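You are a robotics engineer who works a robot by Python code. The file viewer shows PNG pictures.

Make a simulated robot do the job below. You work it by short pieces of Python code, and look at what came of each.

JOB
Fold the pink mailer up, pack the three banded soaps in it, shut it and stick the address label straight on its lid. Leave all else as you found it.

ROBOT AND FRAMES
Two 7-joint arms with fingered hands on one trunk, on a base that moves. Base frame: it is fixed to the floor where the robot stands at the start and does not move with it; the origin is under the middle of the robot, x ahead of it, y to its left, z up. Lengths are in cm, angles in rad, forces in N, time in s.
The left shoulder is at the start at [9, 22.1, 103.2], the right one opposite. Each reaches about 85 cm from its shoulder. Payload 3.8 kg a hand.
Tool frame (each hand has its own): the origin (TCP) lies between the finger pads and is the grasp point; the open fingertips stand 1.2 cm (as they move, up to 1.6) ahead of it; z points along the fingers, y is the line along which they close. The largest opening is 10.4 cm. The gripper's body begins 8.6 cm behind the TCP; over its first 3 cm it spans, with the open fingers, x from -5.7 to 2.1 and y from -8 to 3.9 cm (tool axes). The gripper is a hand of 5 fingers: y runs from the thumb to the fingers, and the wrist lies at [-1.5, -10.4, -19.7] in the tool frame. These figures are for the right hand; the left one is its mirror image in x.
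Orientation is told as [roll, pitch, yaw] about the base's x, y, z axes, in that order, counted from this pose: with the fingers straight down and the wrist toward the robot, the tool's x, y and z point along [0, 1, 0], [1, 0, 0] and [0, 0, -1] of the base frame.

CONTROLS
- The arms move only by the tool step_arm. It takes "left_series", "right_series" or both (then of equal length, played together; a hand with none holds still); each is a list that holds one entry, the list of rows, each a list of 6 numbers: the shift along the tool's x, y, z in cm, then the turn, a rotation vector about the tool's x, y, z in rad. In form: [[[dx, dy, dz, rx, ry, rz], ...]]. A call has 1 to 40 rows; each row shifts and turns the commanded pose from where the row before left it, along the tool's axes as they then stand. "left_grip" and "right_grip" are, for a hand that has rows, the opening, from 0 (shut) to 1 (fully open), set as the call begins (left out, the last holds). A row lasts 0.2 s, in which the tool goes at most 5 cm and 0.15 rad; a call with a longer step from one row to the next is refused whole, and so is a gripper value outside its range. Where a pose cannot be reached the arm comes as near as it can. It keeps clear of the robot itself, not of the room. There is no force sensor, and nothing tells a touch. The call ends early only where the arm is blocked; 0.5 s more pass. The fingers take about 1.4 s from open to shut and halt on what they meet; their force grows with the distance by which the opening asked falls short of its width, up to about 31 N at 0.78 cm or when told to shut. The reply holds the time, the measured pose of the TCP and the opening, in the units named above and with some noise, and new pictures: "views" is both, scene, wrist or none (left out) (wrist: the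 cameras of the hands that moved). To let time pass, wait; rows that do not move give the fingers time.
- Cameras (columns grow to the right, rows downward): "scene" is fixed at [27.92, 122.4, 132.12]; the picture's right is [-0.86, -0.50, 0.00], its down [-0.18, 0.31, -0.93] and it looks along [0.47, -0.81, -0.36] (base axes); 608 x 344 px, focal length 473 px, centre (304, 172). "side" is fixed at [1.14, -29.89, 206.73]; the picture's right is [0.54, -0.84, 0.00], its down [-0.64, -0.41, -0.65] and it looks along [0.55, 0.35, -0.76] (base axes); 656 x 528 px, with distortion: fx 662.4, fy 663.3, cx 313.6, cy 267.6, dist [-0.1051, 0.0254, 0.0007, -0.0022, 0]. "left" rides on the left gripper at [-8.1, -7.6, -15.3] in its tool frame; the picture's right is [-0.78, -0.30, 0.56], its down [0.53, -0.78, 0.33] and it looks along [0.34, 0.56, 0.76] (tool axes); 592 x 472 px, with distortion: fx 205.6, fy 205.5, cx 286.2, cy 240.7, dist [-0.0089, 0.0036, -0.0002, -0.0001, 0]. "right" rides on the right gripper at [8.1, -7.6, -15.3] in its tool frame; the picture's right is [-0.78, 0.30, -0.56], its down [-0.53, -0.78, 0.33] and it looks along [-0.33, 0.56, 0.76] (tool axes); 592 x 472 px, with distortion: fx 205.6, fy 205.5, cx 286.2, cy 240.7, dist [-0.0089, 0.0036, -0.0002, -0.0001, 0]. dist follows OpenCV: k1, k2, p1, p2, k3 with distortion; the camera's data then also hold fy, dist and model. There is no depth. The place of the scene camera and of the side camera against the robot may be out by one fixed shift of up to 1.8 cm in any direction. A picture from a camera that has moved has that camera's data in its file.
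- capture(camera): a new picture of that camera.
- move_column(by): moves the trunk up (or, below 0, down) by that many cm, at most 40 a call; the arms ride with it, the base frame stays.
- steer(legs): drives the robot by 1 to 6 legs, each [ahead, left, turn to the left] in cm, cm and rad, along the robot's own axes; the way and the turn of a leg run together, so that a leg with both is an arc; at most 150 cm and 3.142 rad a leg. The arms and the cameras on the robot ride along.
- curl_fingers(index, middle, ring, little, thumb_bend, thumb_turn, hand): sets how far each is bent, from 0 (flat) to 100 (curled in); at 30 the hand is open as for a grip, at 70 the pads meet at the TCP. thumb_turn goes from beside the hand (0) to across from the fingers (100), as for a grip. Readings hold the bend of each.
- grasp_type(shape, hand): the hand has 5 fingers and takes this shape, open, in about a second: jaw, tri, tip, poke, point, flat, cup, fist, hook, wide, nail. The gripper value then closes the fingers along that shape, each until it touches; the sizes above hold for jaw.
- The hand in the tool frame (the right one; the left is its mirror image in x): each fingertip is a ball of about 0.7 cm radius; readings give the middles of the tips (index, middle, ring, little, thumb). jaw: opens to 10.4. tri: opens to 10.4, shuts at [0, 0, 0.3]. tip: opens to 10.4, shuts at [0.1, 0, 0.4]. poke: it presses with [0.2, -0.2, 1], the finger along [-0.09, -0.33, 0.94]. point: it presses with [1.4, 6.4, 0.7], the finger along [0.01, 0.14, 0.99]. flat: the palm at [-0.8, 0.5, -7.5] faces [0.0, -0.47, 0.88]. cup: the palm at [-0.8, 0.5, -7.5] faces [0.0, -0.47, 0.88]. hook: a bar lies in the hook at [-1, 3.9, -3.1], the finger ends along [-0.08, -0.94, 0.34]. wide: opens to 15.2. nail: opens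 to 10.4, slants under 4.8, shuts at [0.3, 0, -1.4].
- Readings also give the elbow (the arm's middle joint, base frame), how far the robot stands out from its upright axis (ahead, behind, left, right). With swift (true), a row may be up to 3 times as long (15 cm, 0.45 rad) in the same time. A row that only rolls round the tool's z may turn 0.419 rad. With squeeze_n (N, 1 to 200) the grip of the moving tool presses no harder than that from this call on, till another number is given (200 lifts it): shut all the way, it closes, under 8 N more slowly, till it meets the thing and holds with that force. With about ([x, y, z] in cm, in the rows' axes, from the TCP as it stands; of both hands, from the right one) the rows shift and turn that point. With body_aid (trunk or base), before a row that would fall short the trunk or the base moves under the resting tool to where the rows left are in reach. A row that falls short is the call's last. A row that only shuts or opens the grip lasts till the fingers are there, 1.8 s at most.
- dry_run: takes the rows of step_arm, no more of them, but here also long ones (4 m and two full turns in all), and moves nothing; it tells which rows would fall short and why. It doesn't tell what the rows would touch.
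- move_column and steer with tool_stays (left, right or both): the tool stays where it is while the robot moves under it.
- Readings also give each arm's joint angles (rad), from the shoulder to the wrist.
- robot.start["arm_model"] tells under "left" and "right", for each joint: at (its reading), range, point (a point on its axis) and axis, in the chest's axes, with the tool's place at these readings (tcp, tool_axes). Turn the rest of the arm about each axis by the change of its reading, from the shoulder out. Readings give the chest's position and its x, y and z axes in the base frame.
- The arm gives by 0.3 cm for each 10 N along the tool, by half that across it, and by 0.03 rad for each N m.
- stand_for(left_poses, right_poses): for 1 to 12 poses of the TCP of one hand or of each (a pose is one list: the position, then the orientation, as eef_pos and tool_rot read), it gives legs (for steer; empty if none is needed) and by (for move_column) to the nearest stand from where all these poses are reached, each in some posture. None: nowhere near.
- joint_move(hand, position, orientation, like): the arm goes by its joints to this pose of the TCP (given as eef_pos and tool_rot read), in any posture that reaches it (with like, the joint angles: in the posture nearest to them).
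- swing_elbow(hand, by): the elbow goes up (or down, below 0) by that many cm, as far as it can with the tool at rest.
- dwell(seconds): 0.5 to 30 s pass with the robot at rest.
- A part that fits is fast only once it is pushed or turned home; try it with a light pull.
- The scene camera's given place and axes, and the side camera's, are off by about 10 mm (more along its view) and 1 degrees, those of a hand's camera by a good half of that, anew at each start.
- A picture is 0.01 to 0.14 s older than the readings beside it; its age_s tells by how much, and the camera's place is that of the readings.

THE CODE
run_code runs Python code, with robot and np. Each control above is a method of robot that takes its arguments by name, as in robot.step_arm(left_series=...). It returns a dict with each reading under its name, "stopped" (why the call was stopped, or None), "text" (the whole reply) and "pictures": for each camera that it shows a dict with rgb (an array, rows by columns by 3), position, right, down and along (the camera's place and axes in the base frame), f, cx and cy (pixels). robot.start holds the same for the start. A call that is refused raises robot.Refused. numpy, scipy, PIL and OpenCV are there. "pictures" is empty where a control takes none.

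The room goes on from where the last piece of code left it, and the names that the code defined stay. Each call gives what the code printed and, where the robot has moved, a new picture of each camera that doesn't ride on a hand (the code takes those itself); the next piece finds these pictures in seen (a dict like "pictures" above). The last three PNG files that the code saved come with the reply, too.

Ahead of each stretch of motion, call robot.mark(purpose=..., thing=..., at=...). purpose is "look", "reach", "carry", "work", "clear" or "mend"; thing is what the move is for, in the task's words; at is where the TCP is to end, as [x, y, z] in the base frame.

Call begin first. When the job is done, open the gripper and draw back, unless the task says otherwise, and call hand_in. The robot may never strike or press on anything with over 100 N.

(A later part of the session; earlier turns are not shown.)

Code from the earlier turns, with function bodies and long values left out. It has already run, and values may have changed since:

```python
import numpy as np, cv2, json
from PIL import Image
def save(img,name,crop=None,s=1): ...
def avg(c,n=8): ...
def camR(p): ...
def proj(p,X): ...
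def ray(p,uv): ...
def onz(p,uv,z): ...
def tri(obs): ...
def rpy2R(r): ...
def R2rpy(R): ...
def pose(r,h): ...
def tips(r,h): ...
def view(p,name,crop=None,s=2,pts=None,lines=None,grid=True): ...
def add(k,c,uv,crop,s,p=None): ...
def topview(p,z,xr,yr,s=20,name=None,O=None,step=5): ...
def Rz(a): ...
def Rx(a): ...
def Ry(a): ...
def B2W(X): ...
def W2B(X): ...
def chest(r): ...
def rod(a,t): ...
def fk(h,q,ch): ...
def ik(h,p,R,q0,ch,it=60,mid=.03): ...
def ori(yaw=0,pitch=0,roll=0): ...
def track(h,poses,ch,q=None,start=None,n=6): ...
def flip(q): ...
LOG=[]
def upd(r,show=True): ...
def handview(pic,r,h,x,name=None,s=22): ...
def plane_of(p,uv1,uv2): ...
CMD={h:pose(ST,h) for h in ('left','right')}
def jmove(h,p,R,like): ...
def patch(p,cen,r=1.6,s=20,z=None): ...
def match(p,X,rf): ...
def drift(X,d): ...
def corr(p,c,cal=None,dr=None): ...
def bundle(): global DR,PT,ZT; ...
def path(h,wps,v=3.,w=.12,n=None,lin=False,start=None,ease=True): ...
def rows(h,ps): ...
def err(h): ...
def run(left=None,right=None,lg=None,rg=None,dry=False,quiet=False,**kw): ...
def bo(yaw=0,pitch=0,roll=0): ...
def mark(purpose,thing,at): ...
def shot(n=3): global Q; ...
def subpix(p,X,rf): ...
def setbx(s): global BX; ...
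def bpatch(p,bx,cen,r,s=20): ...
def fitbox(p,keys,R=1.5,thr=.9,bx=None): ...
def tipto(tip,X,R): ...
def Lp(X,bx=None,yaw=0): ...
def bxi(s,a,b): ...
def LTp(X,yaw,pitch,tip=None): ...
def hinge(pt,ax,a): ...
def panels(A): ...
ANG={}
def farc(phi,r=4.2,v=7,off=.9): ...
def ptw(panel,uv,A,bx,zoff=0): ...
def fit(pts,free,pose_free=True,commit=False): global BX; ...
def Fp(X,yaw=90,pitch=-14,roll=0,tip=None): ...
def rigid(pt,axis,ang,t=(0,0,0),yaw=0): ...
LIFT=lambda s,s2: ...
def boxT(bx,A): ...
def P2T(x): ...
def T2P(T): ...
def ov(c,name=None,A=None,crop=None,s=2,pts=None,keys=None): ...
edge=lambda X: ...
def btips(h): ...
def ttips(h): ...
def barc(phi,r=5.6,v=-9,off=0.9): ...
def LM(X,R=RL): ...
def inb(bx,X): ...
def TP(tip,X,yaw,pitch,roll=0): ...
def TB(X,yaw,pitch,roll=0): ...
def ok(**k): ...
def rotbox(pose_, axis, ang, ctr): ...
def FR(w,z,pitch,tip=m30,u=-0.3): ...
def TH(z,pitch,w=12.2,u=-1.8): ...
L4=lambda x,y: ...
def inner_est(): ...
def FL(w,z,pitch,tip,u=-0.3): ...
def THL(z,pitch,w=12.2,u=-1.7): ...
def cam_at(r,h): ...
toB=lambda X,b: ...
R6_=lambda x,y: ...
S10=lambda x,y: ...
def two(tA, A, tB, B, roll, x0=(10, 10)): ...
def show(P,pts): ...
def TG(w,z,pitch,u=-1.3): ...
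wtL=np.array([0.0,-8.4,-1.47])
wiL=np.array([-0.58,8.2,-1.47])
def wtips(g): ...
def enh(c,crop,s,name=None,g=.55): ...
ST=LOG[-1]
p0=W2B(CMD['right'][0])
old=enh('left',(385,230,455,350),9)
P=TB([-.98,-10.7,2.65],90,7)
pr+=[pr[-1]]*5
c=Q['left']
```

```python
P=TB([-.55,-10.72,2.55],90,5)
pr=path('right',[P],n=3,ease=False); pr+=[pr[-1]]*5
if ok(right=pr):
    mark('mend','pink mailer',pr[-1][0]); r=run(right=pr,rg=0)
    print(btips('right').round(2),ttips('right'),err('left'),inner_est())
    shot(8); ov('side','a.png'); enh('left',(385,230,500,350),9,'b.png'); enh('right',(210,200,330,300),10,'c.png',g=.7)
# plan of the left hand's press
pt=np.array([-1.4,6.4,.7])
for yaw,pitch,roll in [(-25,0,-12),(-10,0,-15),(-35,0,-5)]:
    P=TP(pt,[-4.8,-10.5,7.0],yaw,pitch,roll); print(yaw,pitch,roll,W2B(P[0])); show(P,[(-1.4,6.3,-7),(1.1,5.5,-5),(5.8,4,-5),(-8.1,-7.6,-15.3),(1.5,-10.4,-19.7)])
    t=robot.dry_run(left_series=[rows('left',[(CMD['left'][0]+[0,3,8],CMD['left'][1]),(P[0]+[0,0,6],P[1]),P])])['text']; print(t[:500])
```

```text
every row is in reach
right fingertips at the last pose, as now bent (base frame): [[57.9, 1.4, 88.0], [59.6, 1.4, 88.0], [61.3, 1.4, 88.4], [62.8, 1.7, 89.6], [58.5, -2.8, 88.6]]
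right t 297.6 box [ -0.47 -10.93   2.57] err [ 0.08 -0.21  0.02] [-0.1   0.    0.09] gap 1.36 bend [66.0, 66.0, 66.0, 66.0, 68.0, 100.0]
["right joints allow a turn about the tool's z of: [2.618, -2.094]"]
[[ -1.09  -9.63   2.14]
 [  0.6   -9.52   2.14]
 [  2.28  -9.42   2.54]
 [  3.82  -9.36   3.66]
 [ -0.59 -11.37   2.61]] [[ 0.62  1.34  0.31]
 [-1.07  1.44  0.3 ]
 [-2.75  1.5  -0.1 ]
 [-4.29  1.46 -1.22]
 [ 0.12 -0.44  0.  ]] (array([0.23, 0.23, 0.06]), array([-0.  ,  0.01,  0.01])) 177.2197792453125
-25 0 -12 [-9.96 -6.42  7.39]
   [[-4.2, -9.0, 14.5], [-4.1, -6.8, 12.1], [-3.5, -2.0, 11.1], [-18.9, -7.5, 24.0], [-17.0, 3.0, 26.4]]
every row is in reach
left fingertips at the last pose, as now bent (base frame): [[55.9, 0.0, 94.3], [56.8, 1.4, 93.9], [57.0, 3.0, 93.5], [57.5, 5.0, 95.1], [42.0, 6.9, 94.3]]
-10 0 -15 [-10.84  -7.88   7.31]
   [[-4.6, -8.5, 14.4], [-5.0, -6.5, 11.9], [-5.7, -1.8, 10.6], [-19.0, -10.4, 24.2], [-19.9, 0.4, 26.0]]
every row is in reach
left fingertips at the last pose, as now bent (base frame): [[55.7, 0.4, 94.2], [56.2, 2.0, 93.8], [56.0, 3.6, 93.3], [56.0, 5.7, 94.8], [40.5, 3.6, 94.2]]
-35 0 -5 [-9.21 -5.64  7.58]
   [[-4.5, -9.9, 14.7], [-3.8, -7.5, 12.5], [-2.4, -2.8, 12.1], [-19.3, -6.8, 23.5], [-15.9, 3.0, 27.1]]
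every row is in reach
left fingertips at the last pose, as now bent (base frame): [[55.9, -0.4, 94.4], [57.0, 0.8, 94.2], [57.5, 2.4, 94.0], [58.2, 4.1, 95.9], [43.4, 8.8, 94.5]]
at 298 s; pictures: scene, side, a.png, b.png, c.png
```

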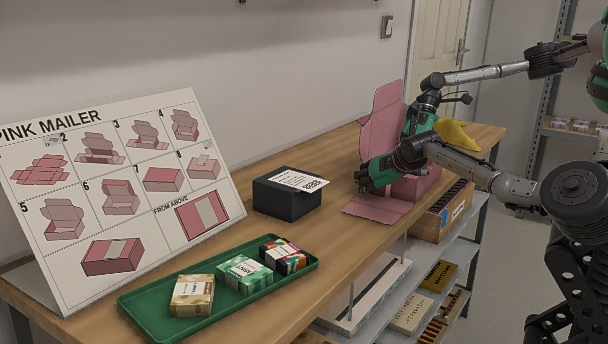

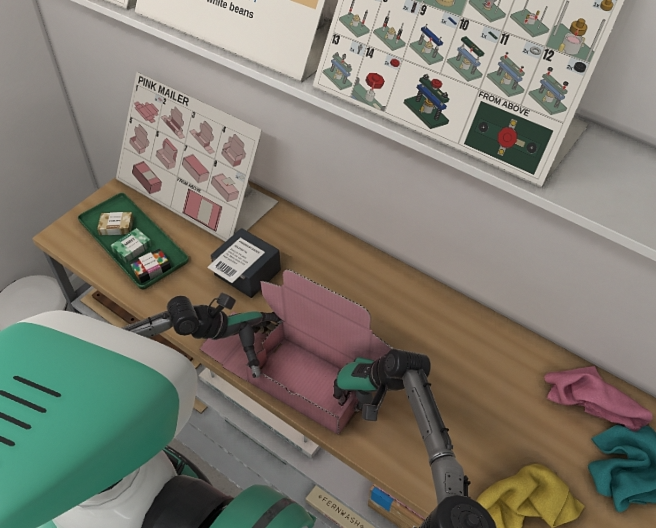

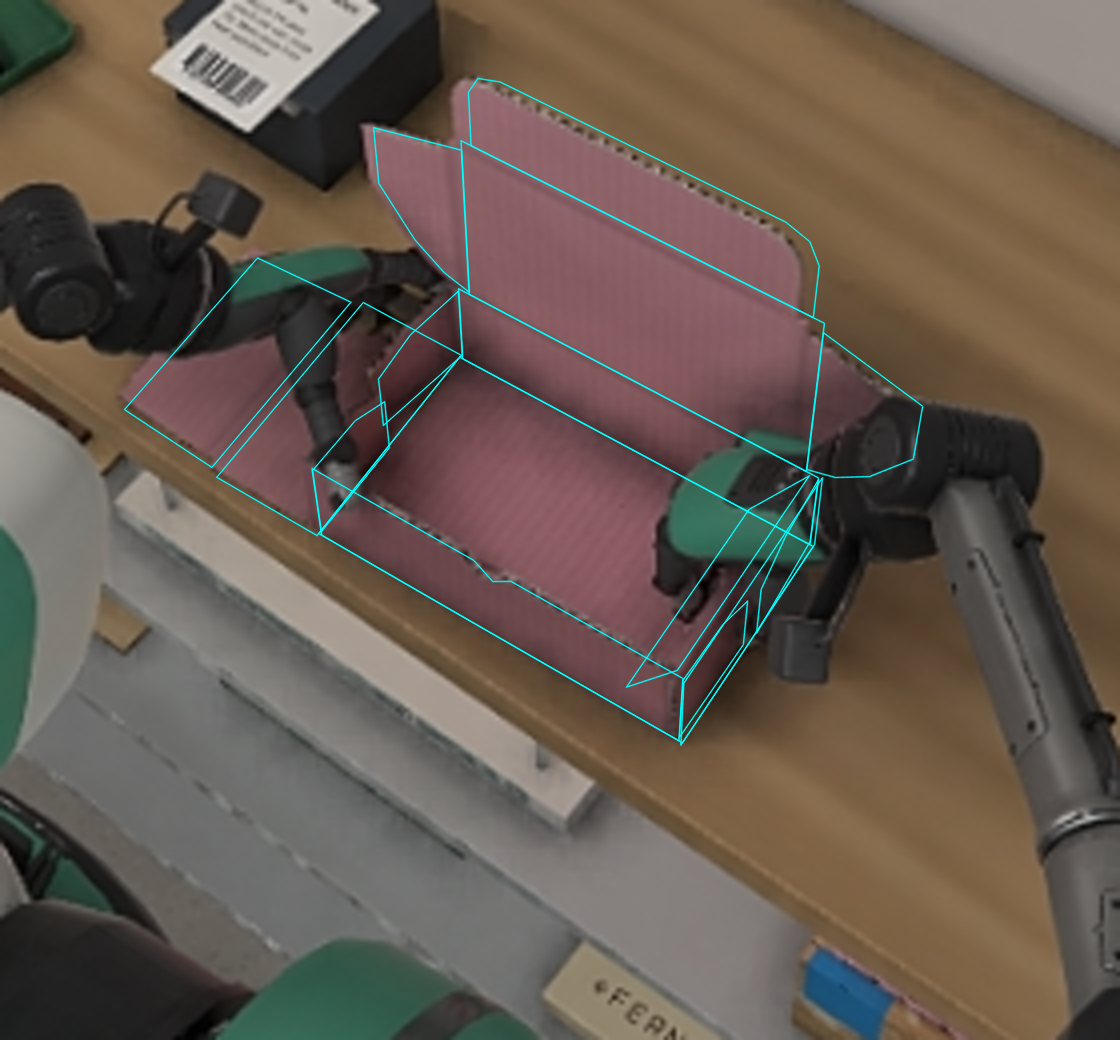

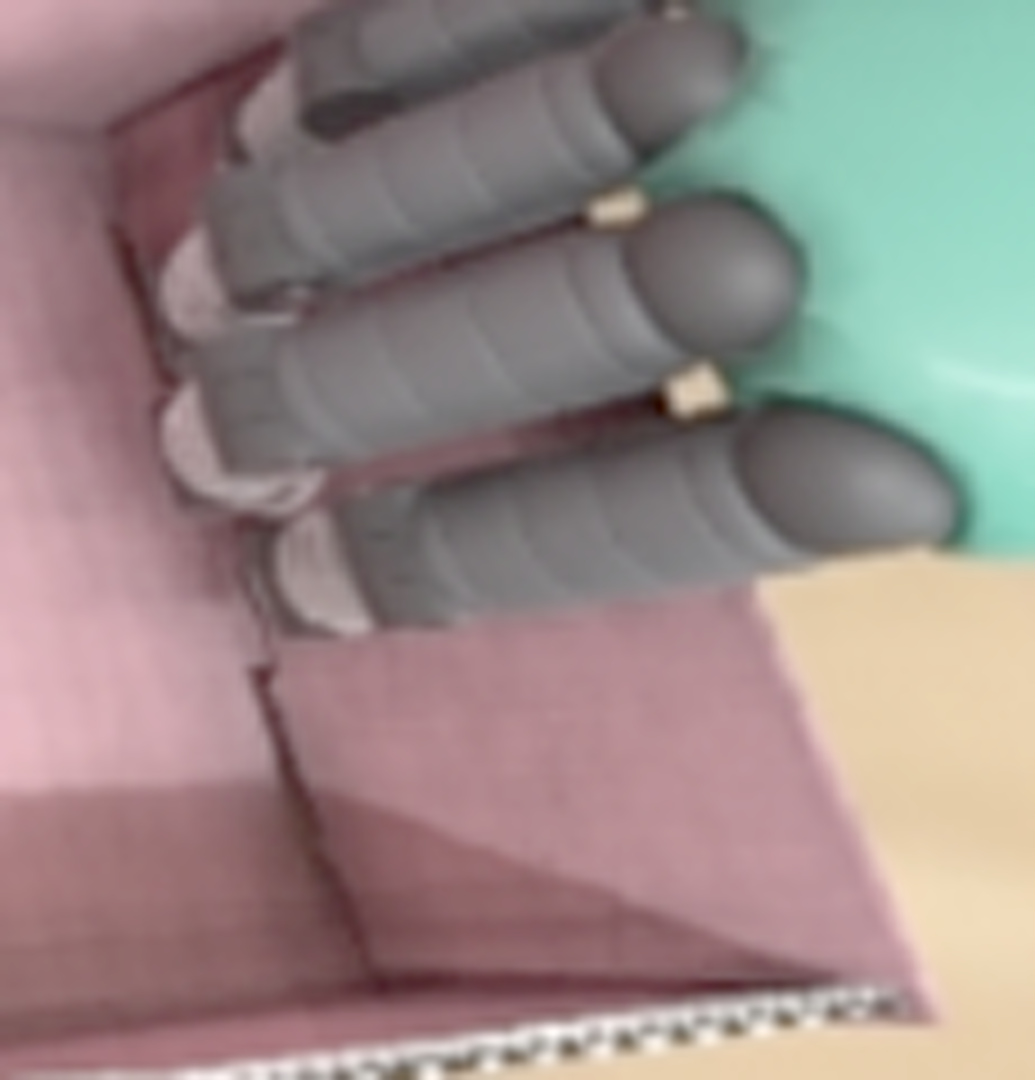

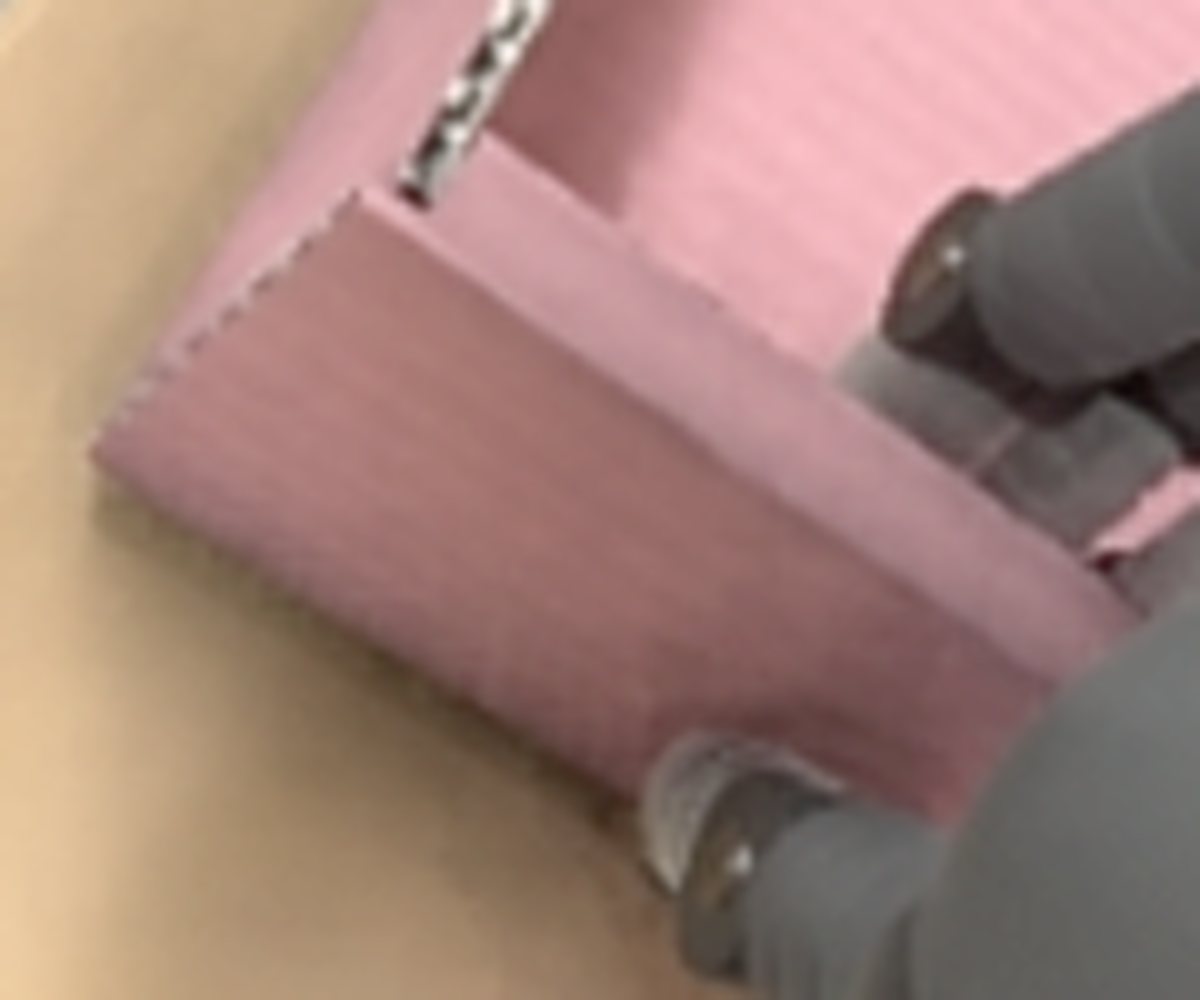

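```python
W1,_=two(wtL,[-8.0,9.8,8.0],wiL,[8.8,13.2,5.0],-48)
W2,_=two(wtL,[-10.3,9.3,9.6],wiL,[5.3,14.4,7.0],-46)
W3=TB([-6,8,13.5],5,4,-32)
W4=TB([-10,0,14],-15,0,-18)
pl=[CMD['left']]+path('left',[W1],n=3)
pl+=path('left',[W2,W3,W4],v=2.6,w=.12,start=pl[-1]); print(len(pl))
for P in pl[::2]: show(P,[wtL,wiL,(4.3,7,-3.6),(-8.1,-7.6,-15.3)])
if ok(left=pl):
    mark('reach','pink mailer',W4[0]); r=run(left=pl,lg=1.0)
    r=upd(robot.grasp_type(shape='point',hand='left')); print(ttips('left'),r['right_finger_gap'],btips('right').round(2),err('right'))
    shot(5); ov('side','a.png',keys=[]); ov('left','b.png',keys=[]); ov('right','c.png',keys=[])
```

```text
14
   [[-7.8, 8.6, 7.2], [8.4, 10.5, 3.9], [6.1, 15.0, 1.9], [-4.3, 14.3, 21.8]]
   [[-7.9, 9.4, 7.7], [8.2, 12.2, 4.7], [5.6, 16.6, 2.8], [-5.0, 15.0, 22.5]]
   [[-9.0, 9.7, 8.6], [6.9, 13.7, 5.8], [4.1, 18.0, 4.0], [-6.6, 15.2, 23.5]]
   [[-11.9, 9.4, 11.7], [4.1, 13.2, 9.8], [1.5, 17.7, 8.4], [-9.8, 13.1, 27.2]]
   [[-13.9, 8.3, 15.1], [2.6, 9.8, 14.1], [0.7, 14.8, 13.3], [-12.0, 9.5, 31.0]]
   [[-15.9, 6.6, 15.4], [0.7, 5.4, 15.1], [-0.3, 10.7, 14.9], [-14.6, 5.6, 31.4]]
   [[-17.6, 3.6, 15.4], [-1.5, -0.6, 15.5], [-1.5, 4.9, 15.9], [-17.4, 0.5, 31.2]]
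every row is in reach
left fingertips at the last pose, as now bent (base frame): [[56.4, 7.7, 100.9], [57.0, 9.2, 100.4], [56.9, 10.8, 99.8], [57.1, 13.0, 101.2], [41.6, 12.2, 100.9]]
left t 302.3 box [-10.03  -0.04  13.87] err [-0.03 -0.04 -0.13] [-0.16  0.04  0.18] gap 15.05 bend [14.0, 16.0, 13.0, 0.0, 0.0, 100.0]
["left joints allow a turn about the tool's z of: [4.014, -1.745]"]
[[-1.43  6.51 -0.06]
 [ 0.99 -0.8  -5.13]
 [ 2.58 -1.08 -5.78]
 [ 3.82 -1.   -5.97]
 [-1.87  3.33 -2.71]] 0.99 [[ -1.26  -9.27   2.18]
 [  0.62  -9.33   2.19]
 [  2.28  -9.37   2.65]
 [  3.65  -9.36   3.82]
 [ -0.58 -11.07   2.56]] (array([0.06, 0.16, 0.03]), array([-0.,  0.,  0.]))
at 304 s; pictures: scene, side, a.png, b.png, c.png
```

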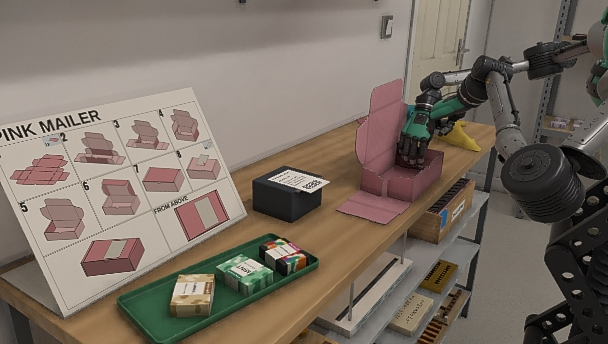

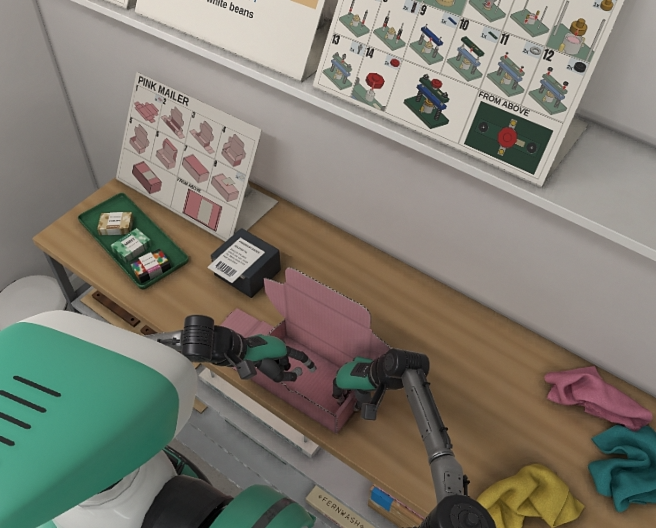

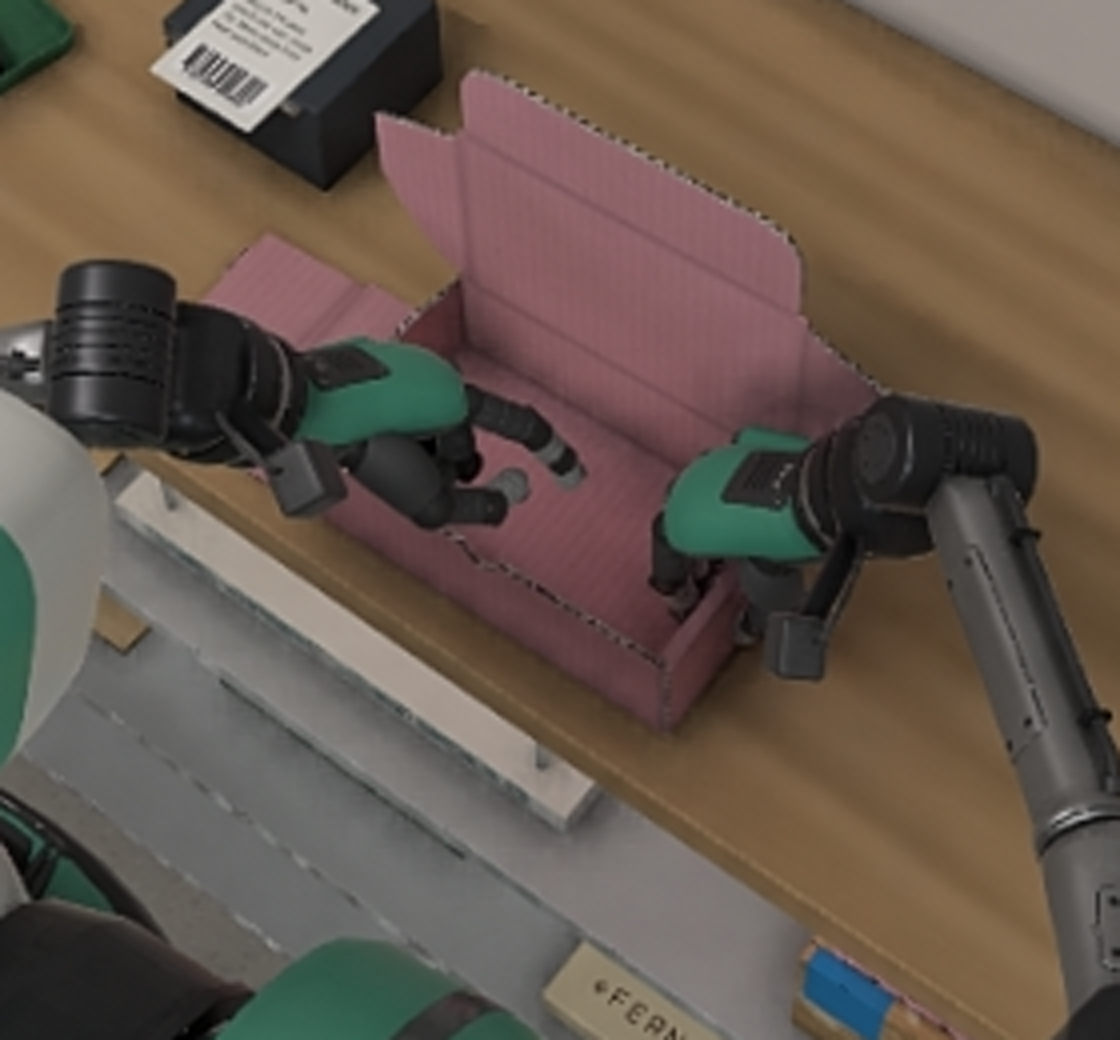

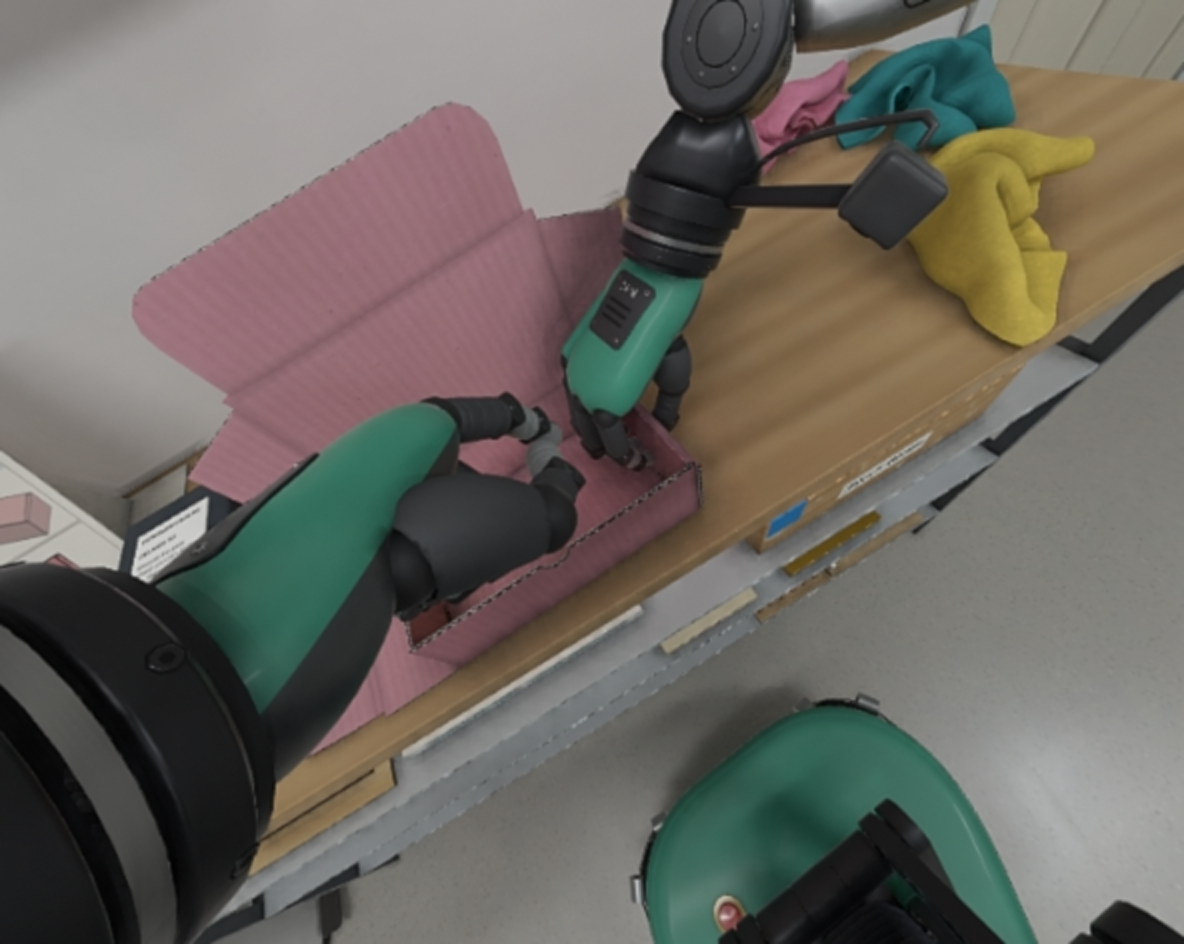

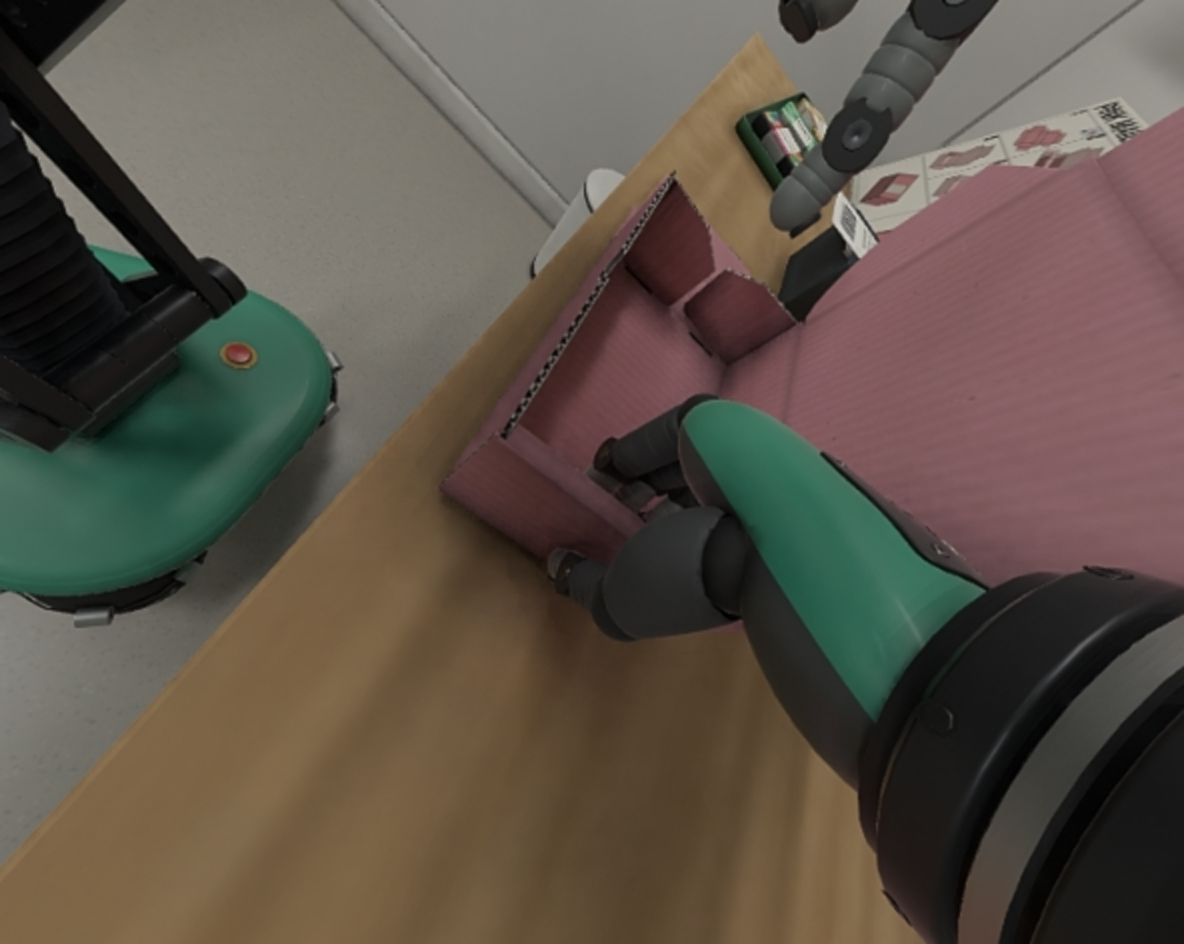

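```python
ANG.update(oR=90,iR=180)
fit([('side','dL',(23.4,15.8),(377,115)),('side','iL',(6.05,24.75),(268,233)),('side','f',(-13.1,-11),(664,662)),('side','floor',(-6.75,-11.3),(665,731)),
 ('right','f',(-13.1,-11),(505,434)),('right','f',(-13.1,11),(673,176)),('right','floor',(-6.75,-11.3),(442,487)),('right','floor',(3.5,10.67),(700,343)),
 ('left','f',(-13.1,-11),(696,466)),('left','f',(-13.1,11),(413,650)),('left','floor',(-6.75,-11.3),(699,508))],['f','b'],commit=True)
ov('side','a.png'); ov('left','b.png'); ov('right','c.png')
print(btips('right').round(2),btips('left').round(2))
```

```text
[59.82 10.66 85.96] -2.84 {'f': np.float64(91.3), 'b': np.float64(90.9)} res mm [0.9 0.8 1.3 1.1 1.5 2.5 1.4 1.8 3.8 3.7 0.1]
[[ -1.45 -10.09   2.18]
 [  0.43 -10.06   2.19]
 [  2.09 -10.02   2.65]
 [  3.46  -9.96   3.82]
 [ -0.69 -11.85   2.56]] [[ -4.55  -3.94  14.38]
 [-10.89   1.38  18.45]
 [-10.8    3.12  18.57]
 [-10.46   4.31  18.36]
 [ -7.58  -2.88  17.04]]
at 304 s; pictures: a.png, b.png, c.png
```

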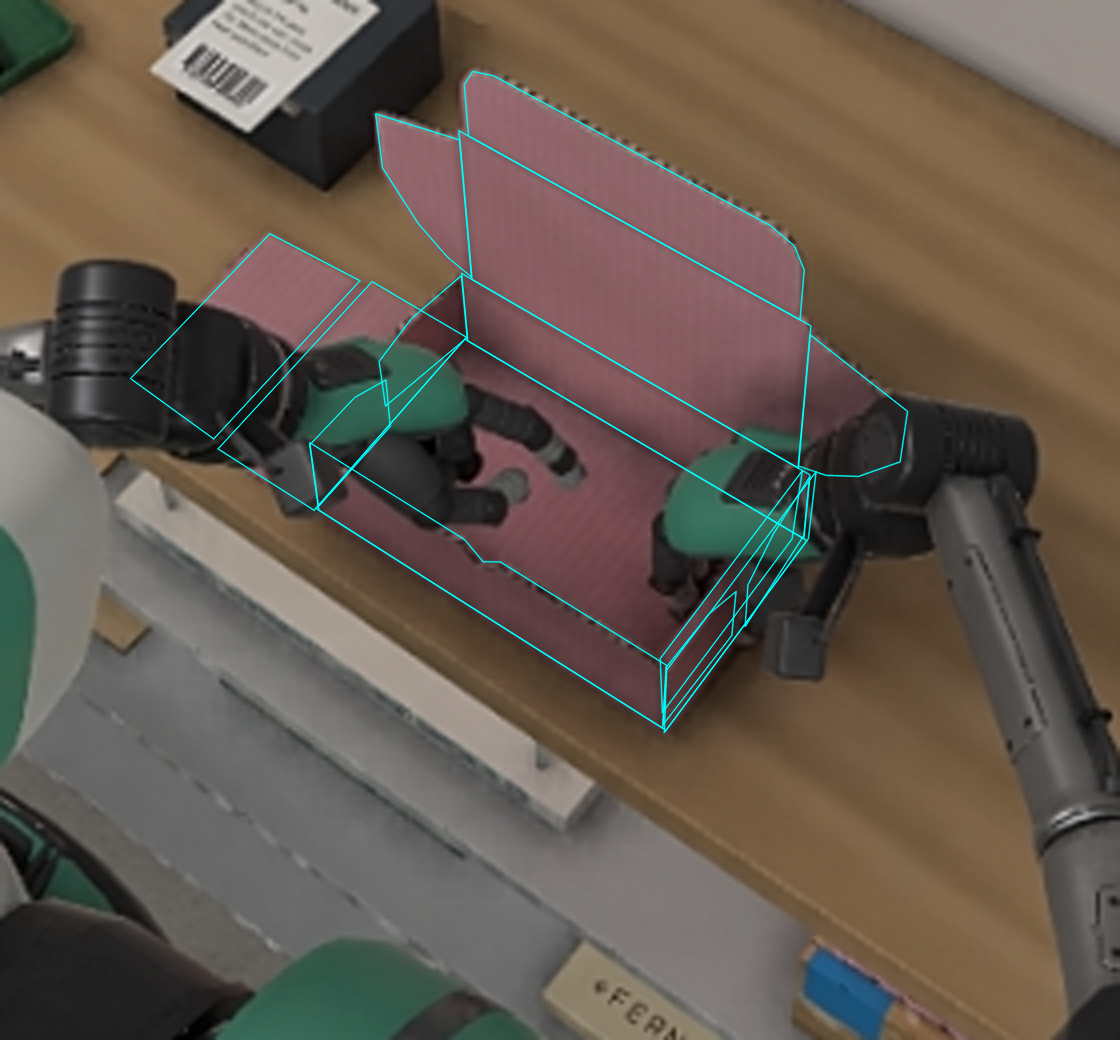

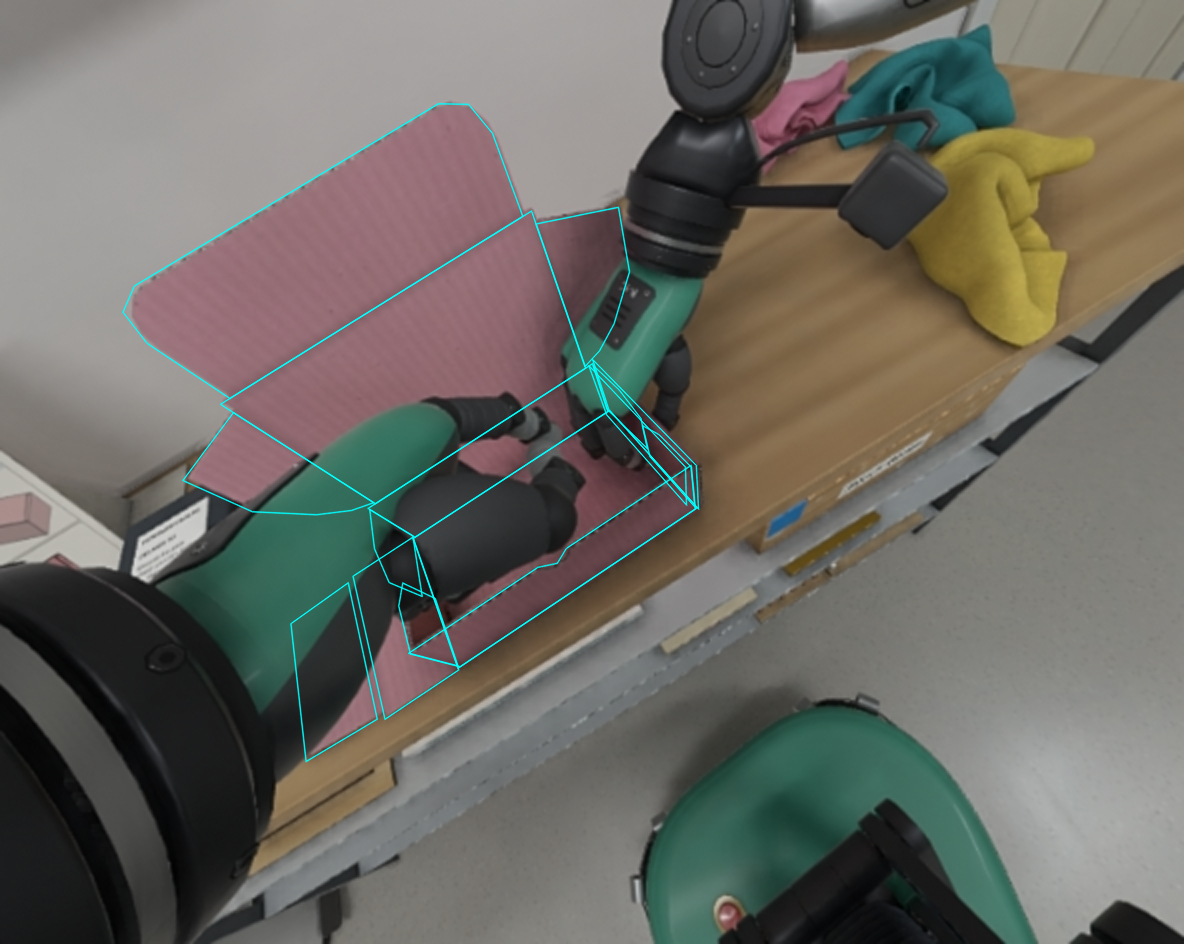

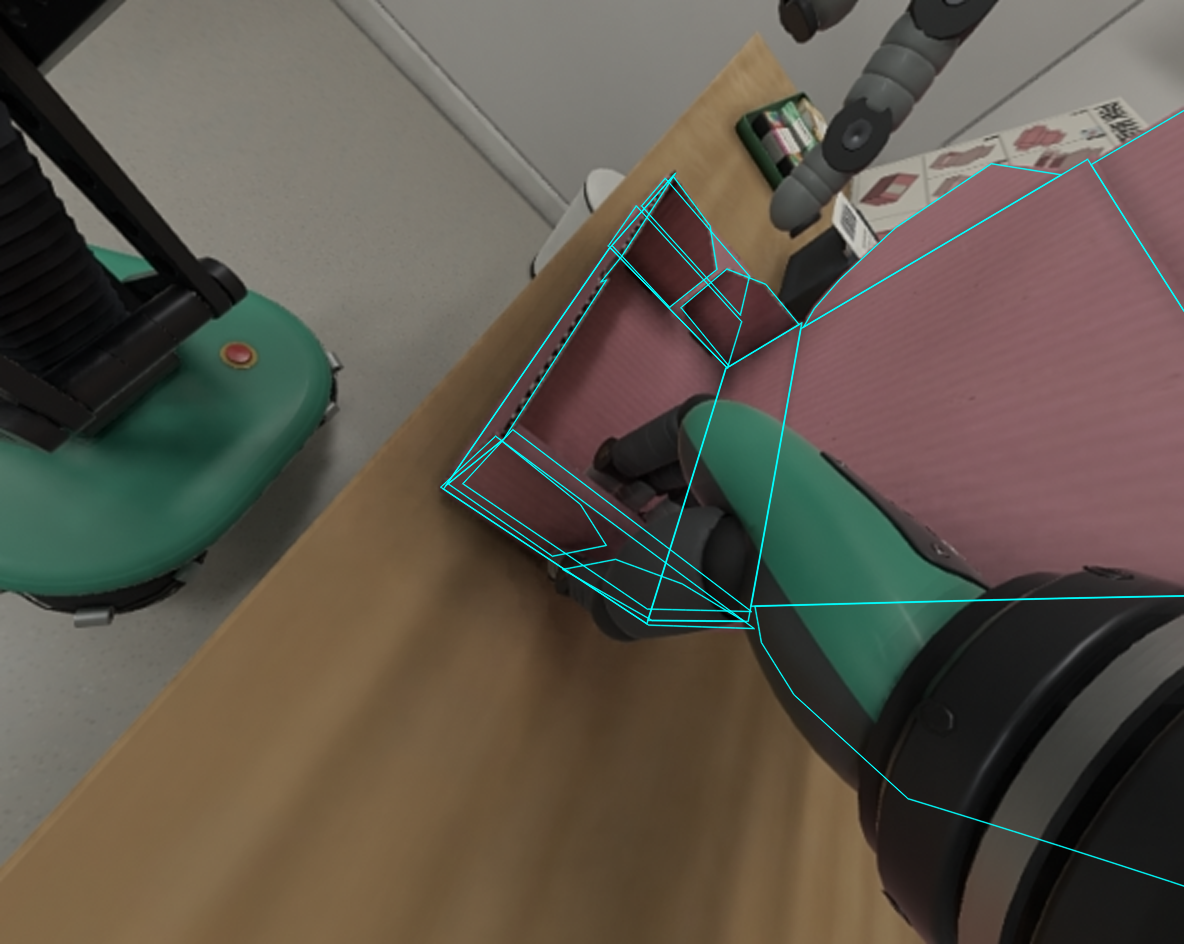

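```python
ptL=np.array([-1.43,6.51,-.06])
def PL(u,w,z): return TP(ptL,[u,-w,z],-18,0,-12)
pl=path('left',[PL(-4.9,9.6,11),PL(-4.8,10.72,8.3)],v=1.6,w=.1); print(len(pl))
if ok(left=pl):
    mark('reach','pink mailer',pl[-1][0]); r=run(left=pl)
    print(btips('left').round(2))
    shot(5); view(Q['side'],'a.png',(290,350,400,450),9); ov('left','b.png',keys=[]); ov('right','c.png',keys=[])
```

```text
7
every row is in reach
left fingertips at the last pose, as now bent (base frame): [[54.5, 0.3, 94.2], [48.9, 6.0, 98.7], [49.3, 7.6, 99.1], [49.7, 8.9, 98.9], [51.6, 1.5, 96.8]]
left t 305.9 box [-10.58  -7.5    7.85] err [-0.02 -0.11 -0.09] [ 0.06 -0.08  0.15] gap 0.02 bend [29.0, 100.0, 100.0, 100.0, 99.0, 87.0]
["left joints allow a turn about the tool's z of: [3.84, -0.873]"]
[[ -4.96 -10.77   8.12]
 [-10.56  -5.24  13.23]
 [-10.34  -3.67  13.34]
 [-10.01  -2.47  13.7 ]
 [ -8.08  -9.54  10.91]]
at 306 s; pictures: scene, side, a.png, b.png, c.png
```

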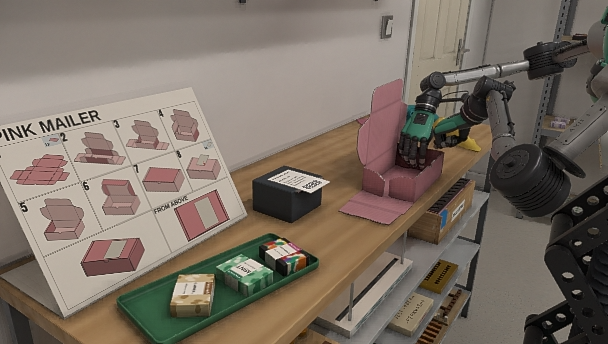

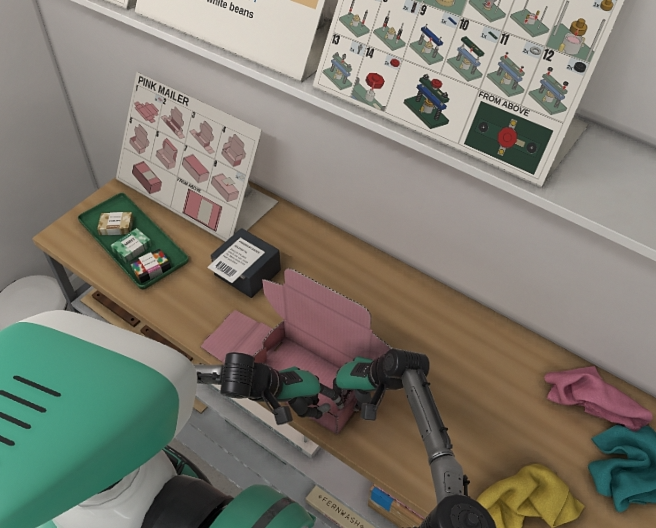

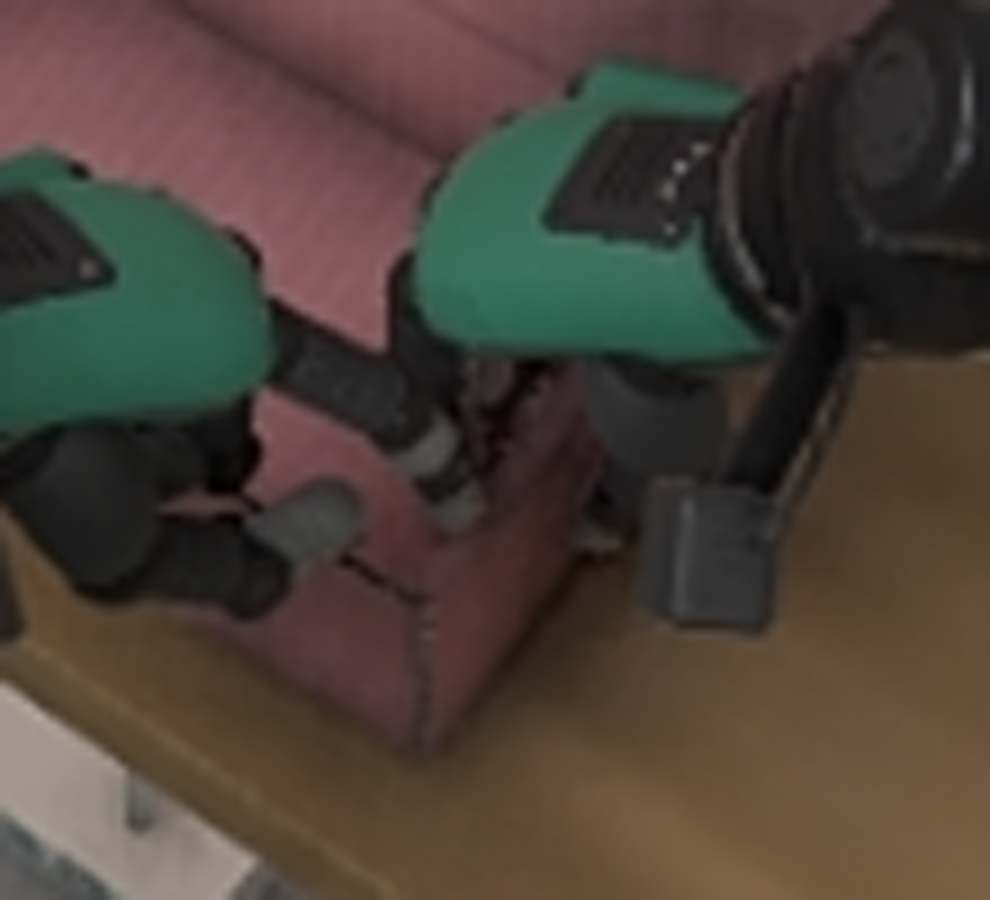

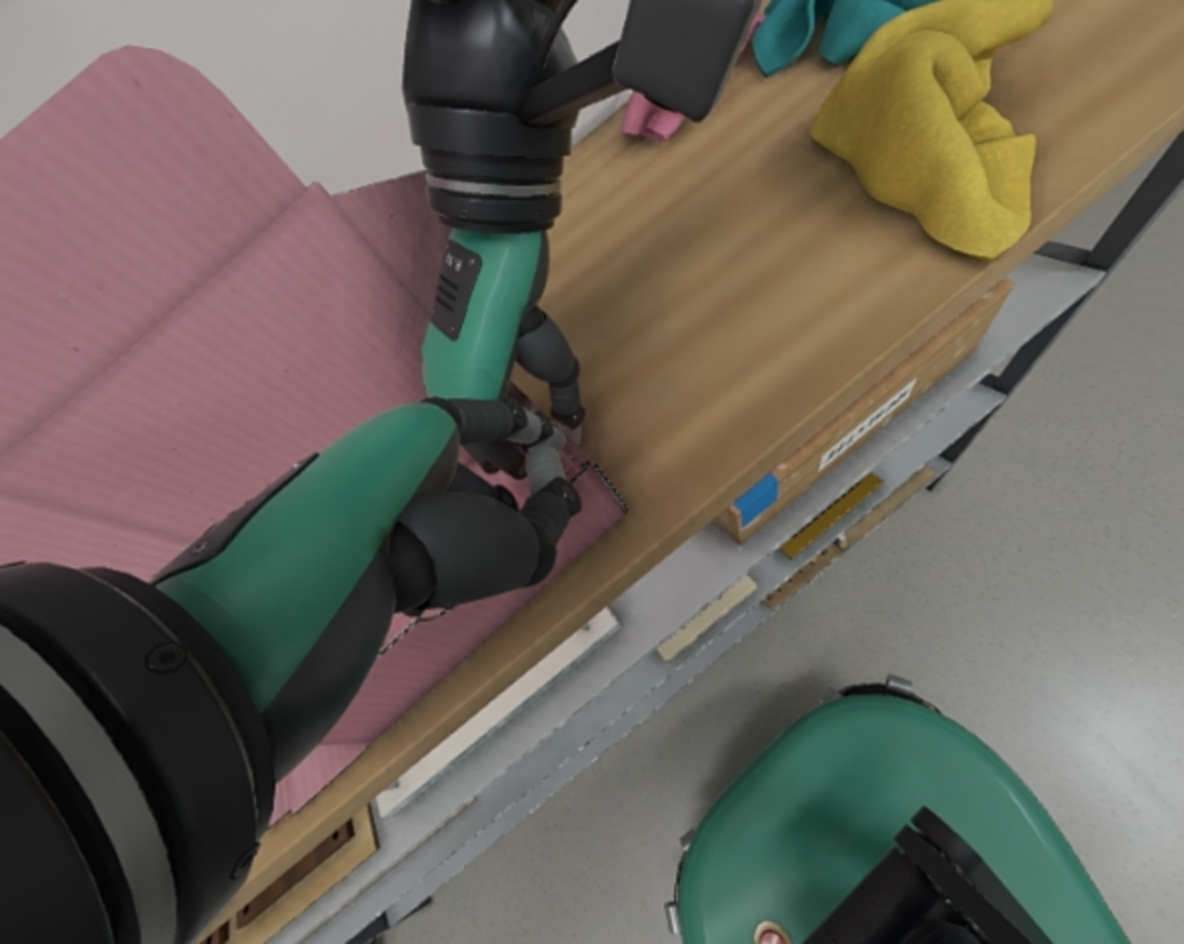

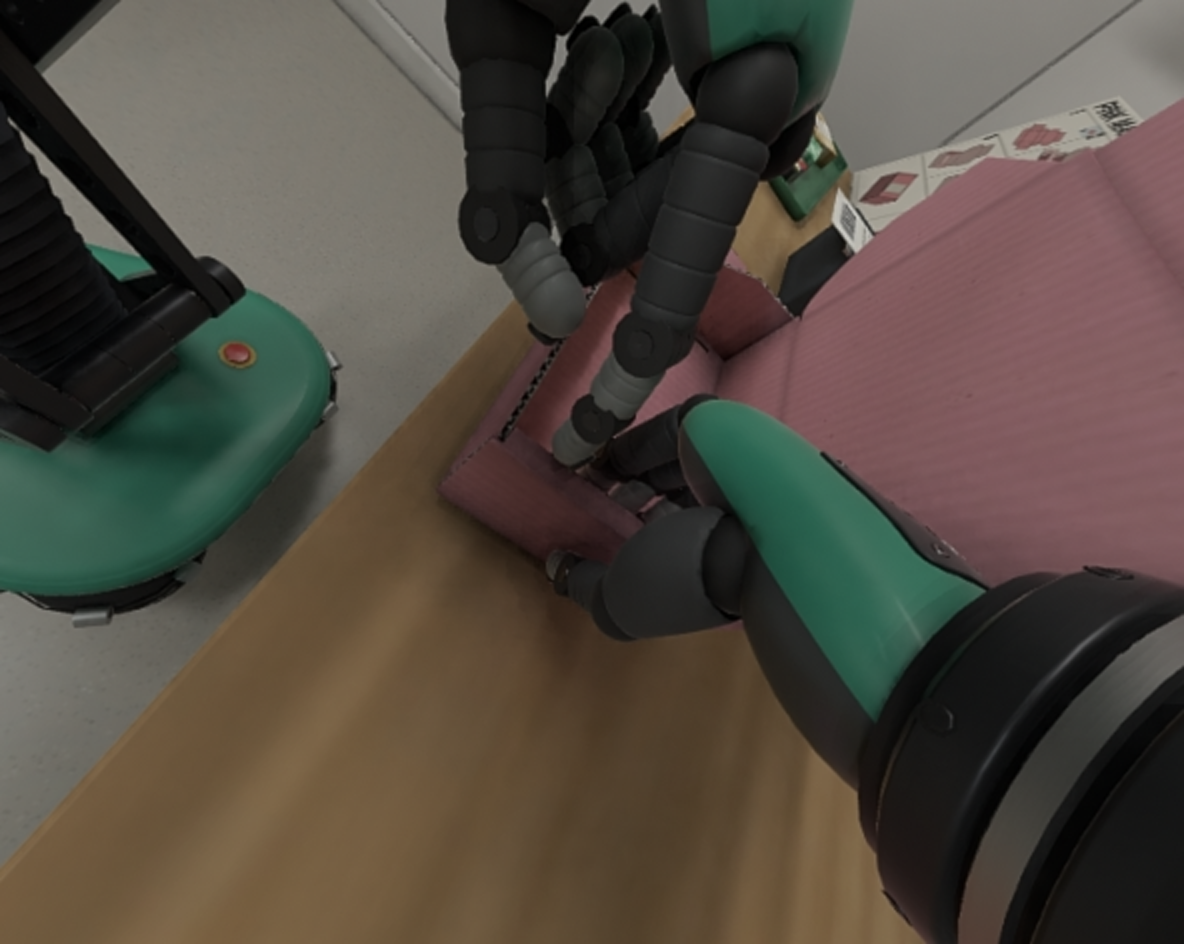

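```python
t=btips('left')[0]
q=dict(Q['right']); im=q['rgb'].astype(float); q['rgb']=(np.clip(im/140,0,1)**.8*255).astype(np.uint8)
view(q,'a.png',(230,190,330,280),11,pts=[B2W(t),B2W([t[0],t[1],6.95])],lines=[[B2W([-6.4,-w,6.95]),B2W([-2,-w,6.95])] for w in (10.45,11.35)])
```

```text
at 306 s; pictures: a.png
```

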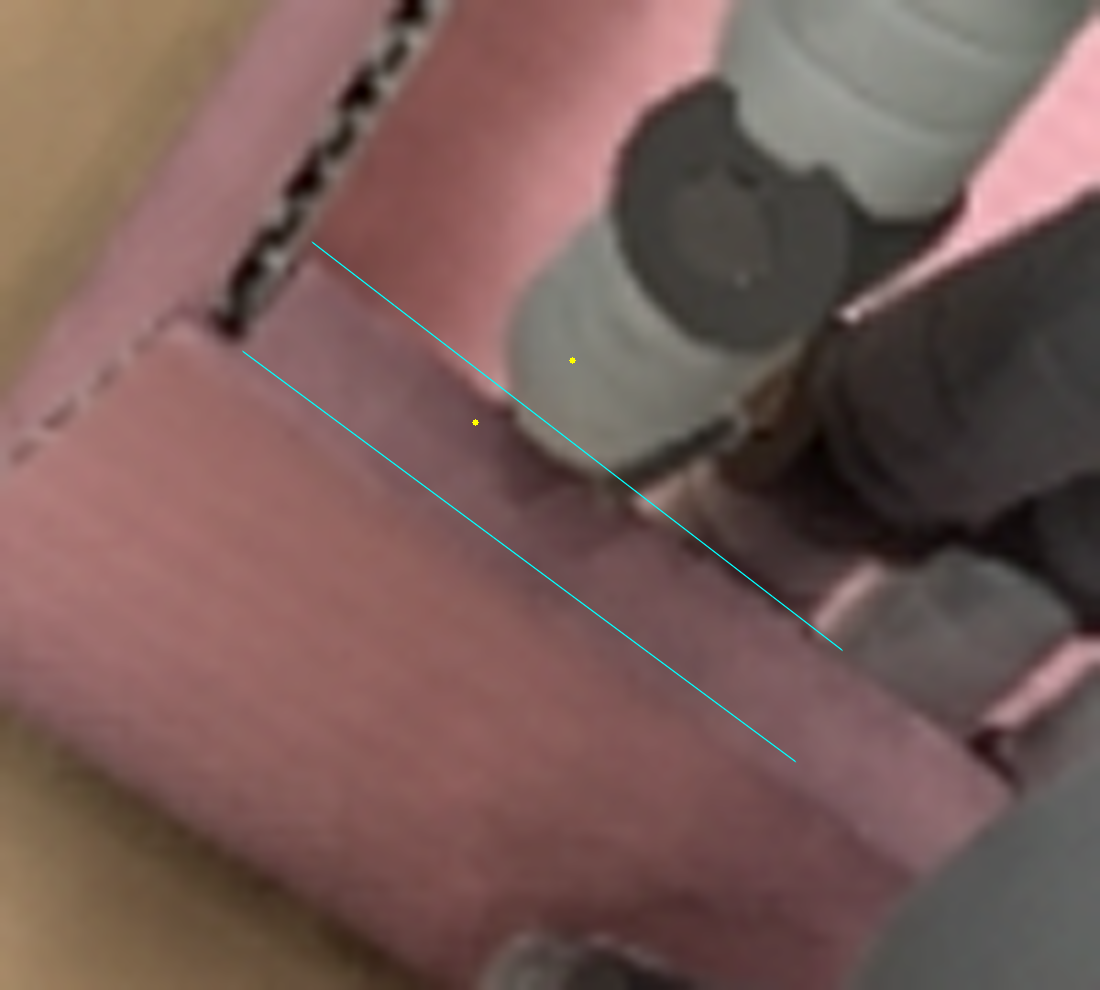

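```python
def zoomR(name=None):
    q=dict(Q['right']); im=q['rgb'].astype(float); q['rgb']=(np.clip(im/140,0,1)**.8*255).astype(np.uint8)
    return view(q,name,(215,190,330,300),9)
pl=path('left',[PL(-4.8,11.0,7.85)],n=2,ease=False); pl+=path('left',[PL(-4.8,11.0,6.5)],n=5,ease=False,start=pl[-1]); pl+=[pl[-1]]
if ok(left=pl):
    mark('work','pink mailer',pl[-1][0]); r=run(left=pl)
    print(btips('left').round(2)[0],ttips('left')[0],btips('right').round(2),r['right_finger_gap'],err('right'))
    shot(5); view(Q['side'],'a.png',(290,350,400,450),9); zoomR('b.png')
```

```text
every row is in reach
left fingertips at the last pose, as now bent (base frame): [[54.3, 0.1, 92.3], [49.0, 5.8, 97.4], [49.3, 7.4, 97.6], [49.8, 8.6, 97.8], [51.4, 1.4, 95.0]]
left t 308.0 box [-10.61  -7.88   6.93] err [-0.06 -0.21  0.79] [-1.33 -1.95 -0.03] gap 0.02 bend [26.0, 100.0, 100.0, 100.0, 99.0, 87.0]
["left joints allow a turn about the tool's z of: [3.84, -1.047]"]
[ -4.85 -11.24   7.66] [-1.48  6.54 -0.15] [[ -1.63 -10.5    2.15]
 [  0.35 -10.23   2.09]
 [  1.93 -10.26   2.62]
 [  3.53 -10.23   3.89]
 [ -0.77 -12.32   2.42]] 0.89 (array([-0.  , -0.02,  0.03]), array([-0., -0., -0.]))
at 308 s; pictures: scene, side, a.png, b.png
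```

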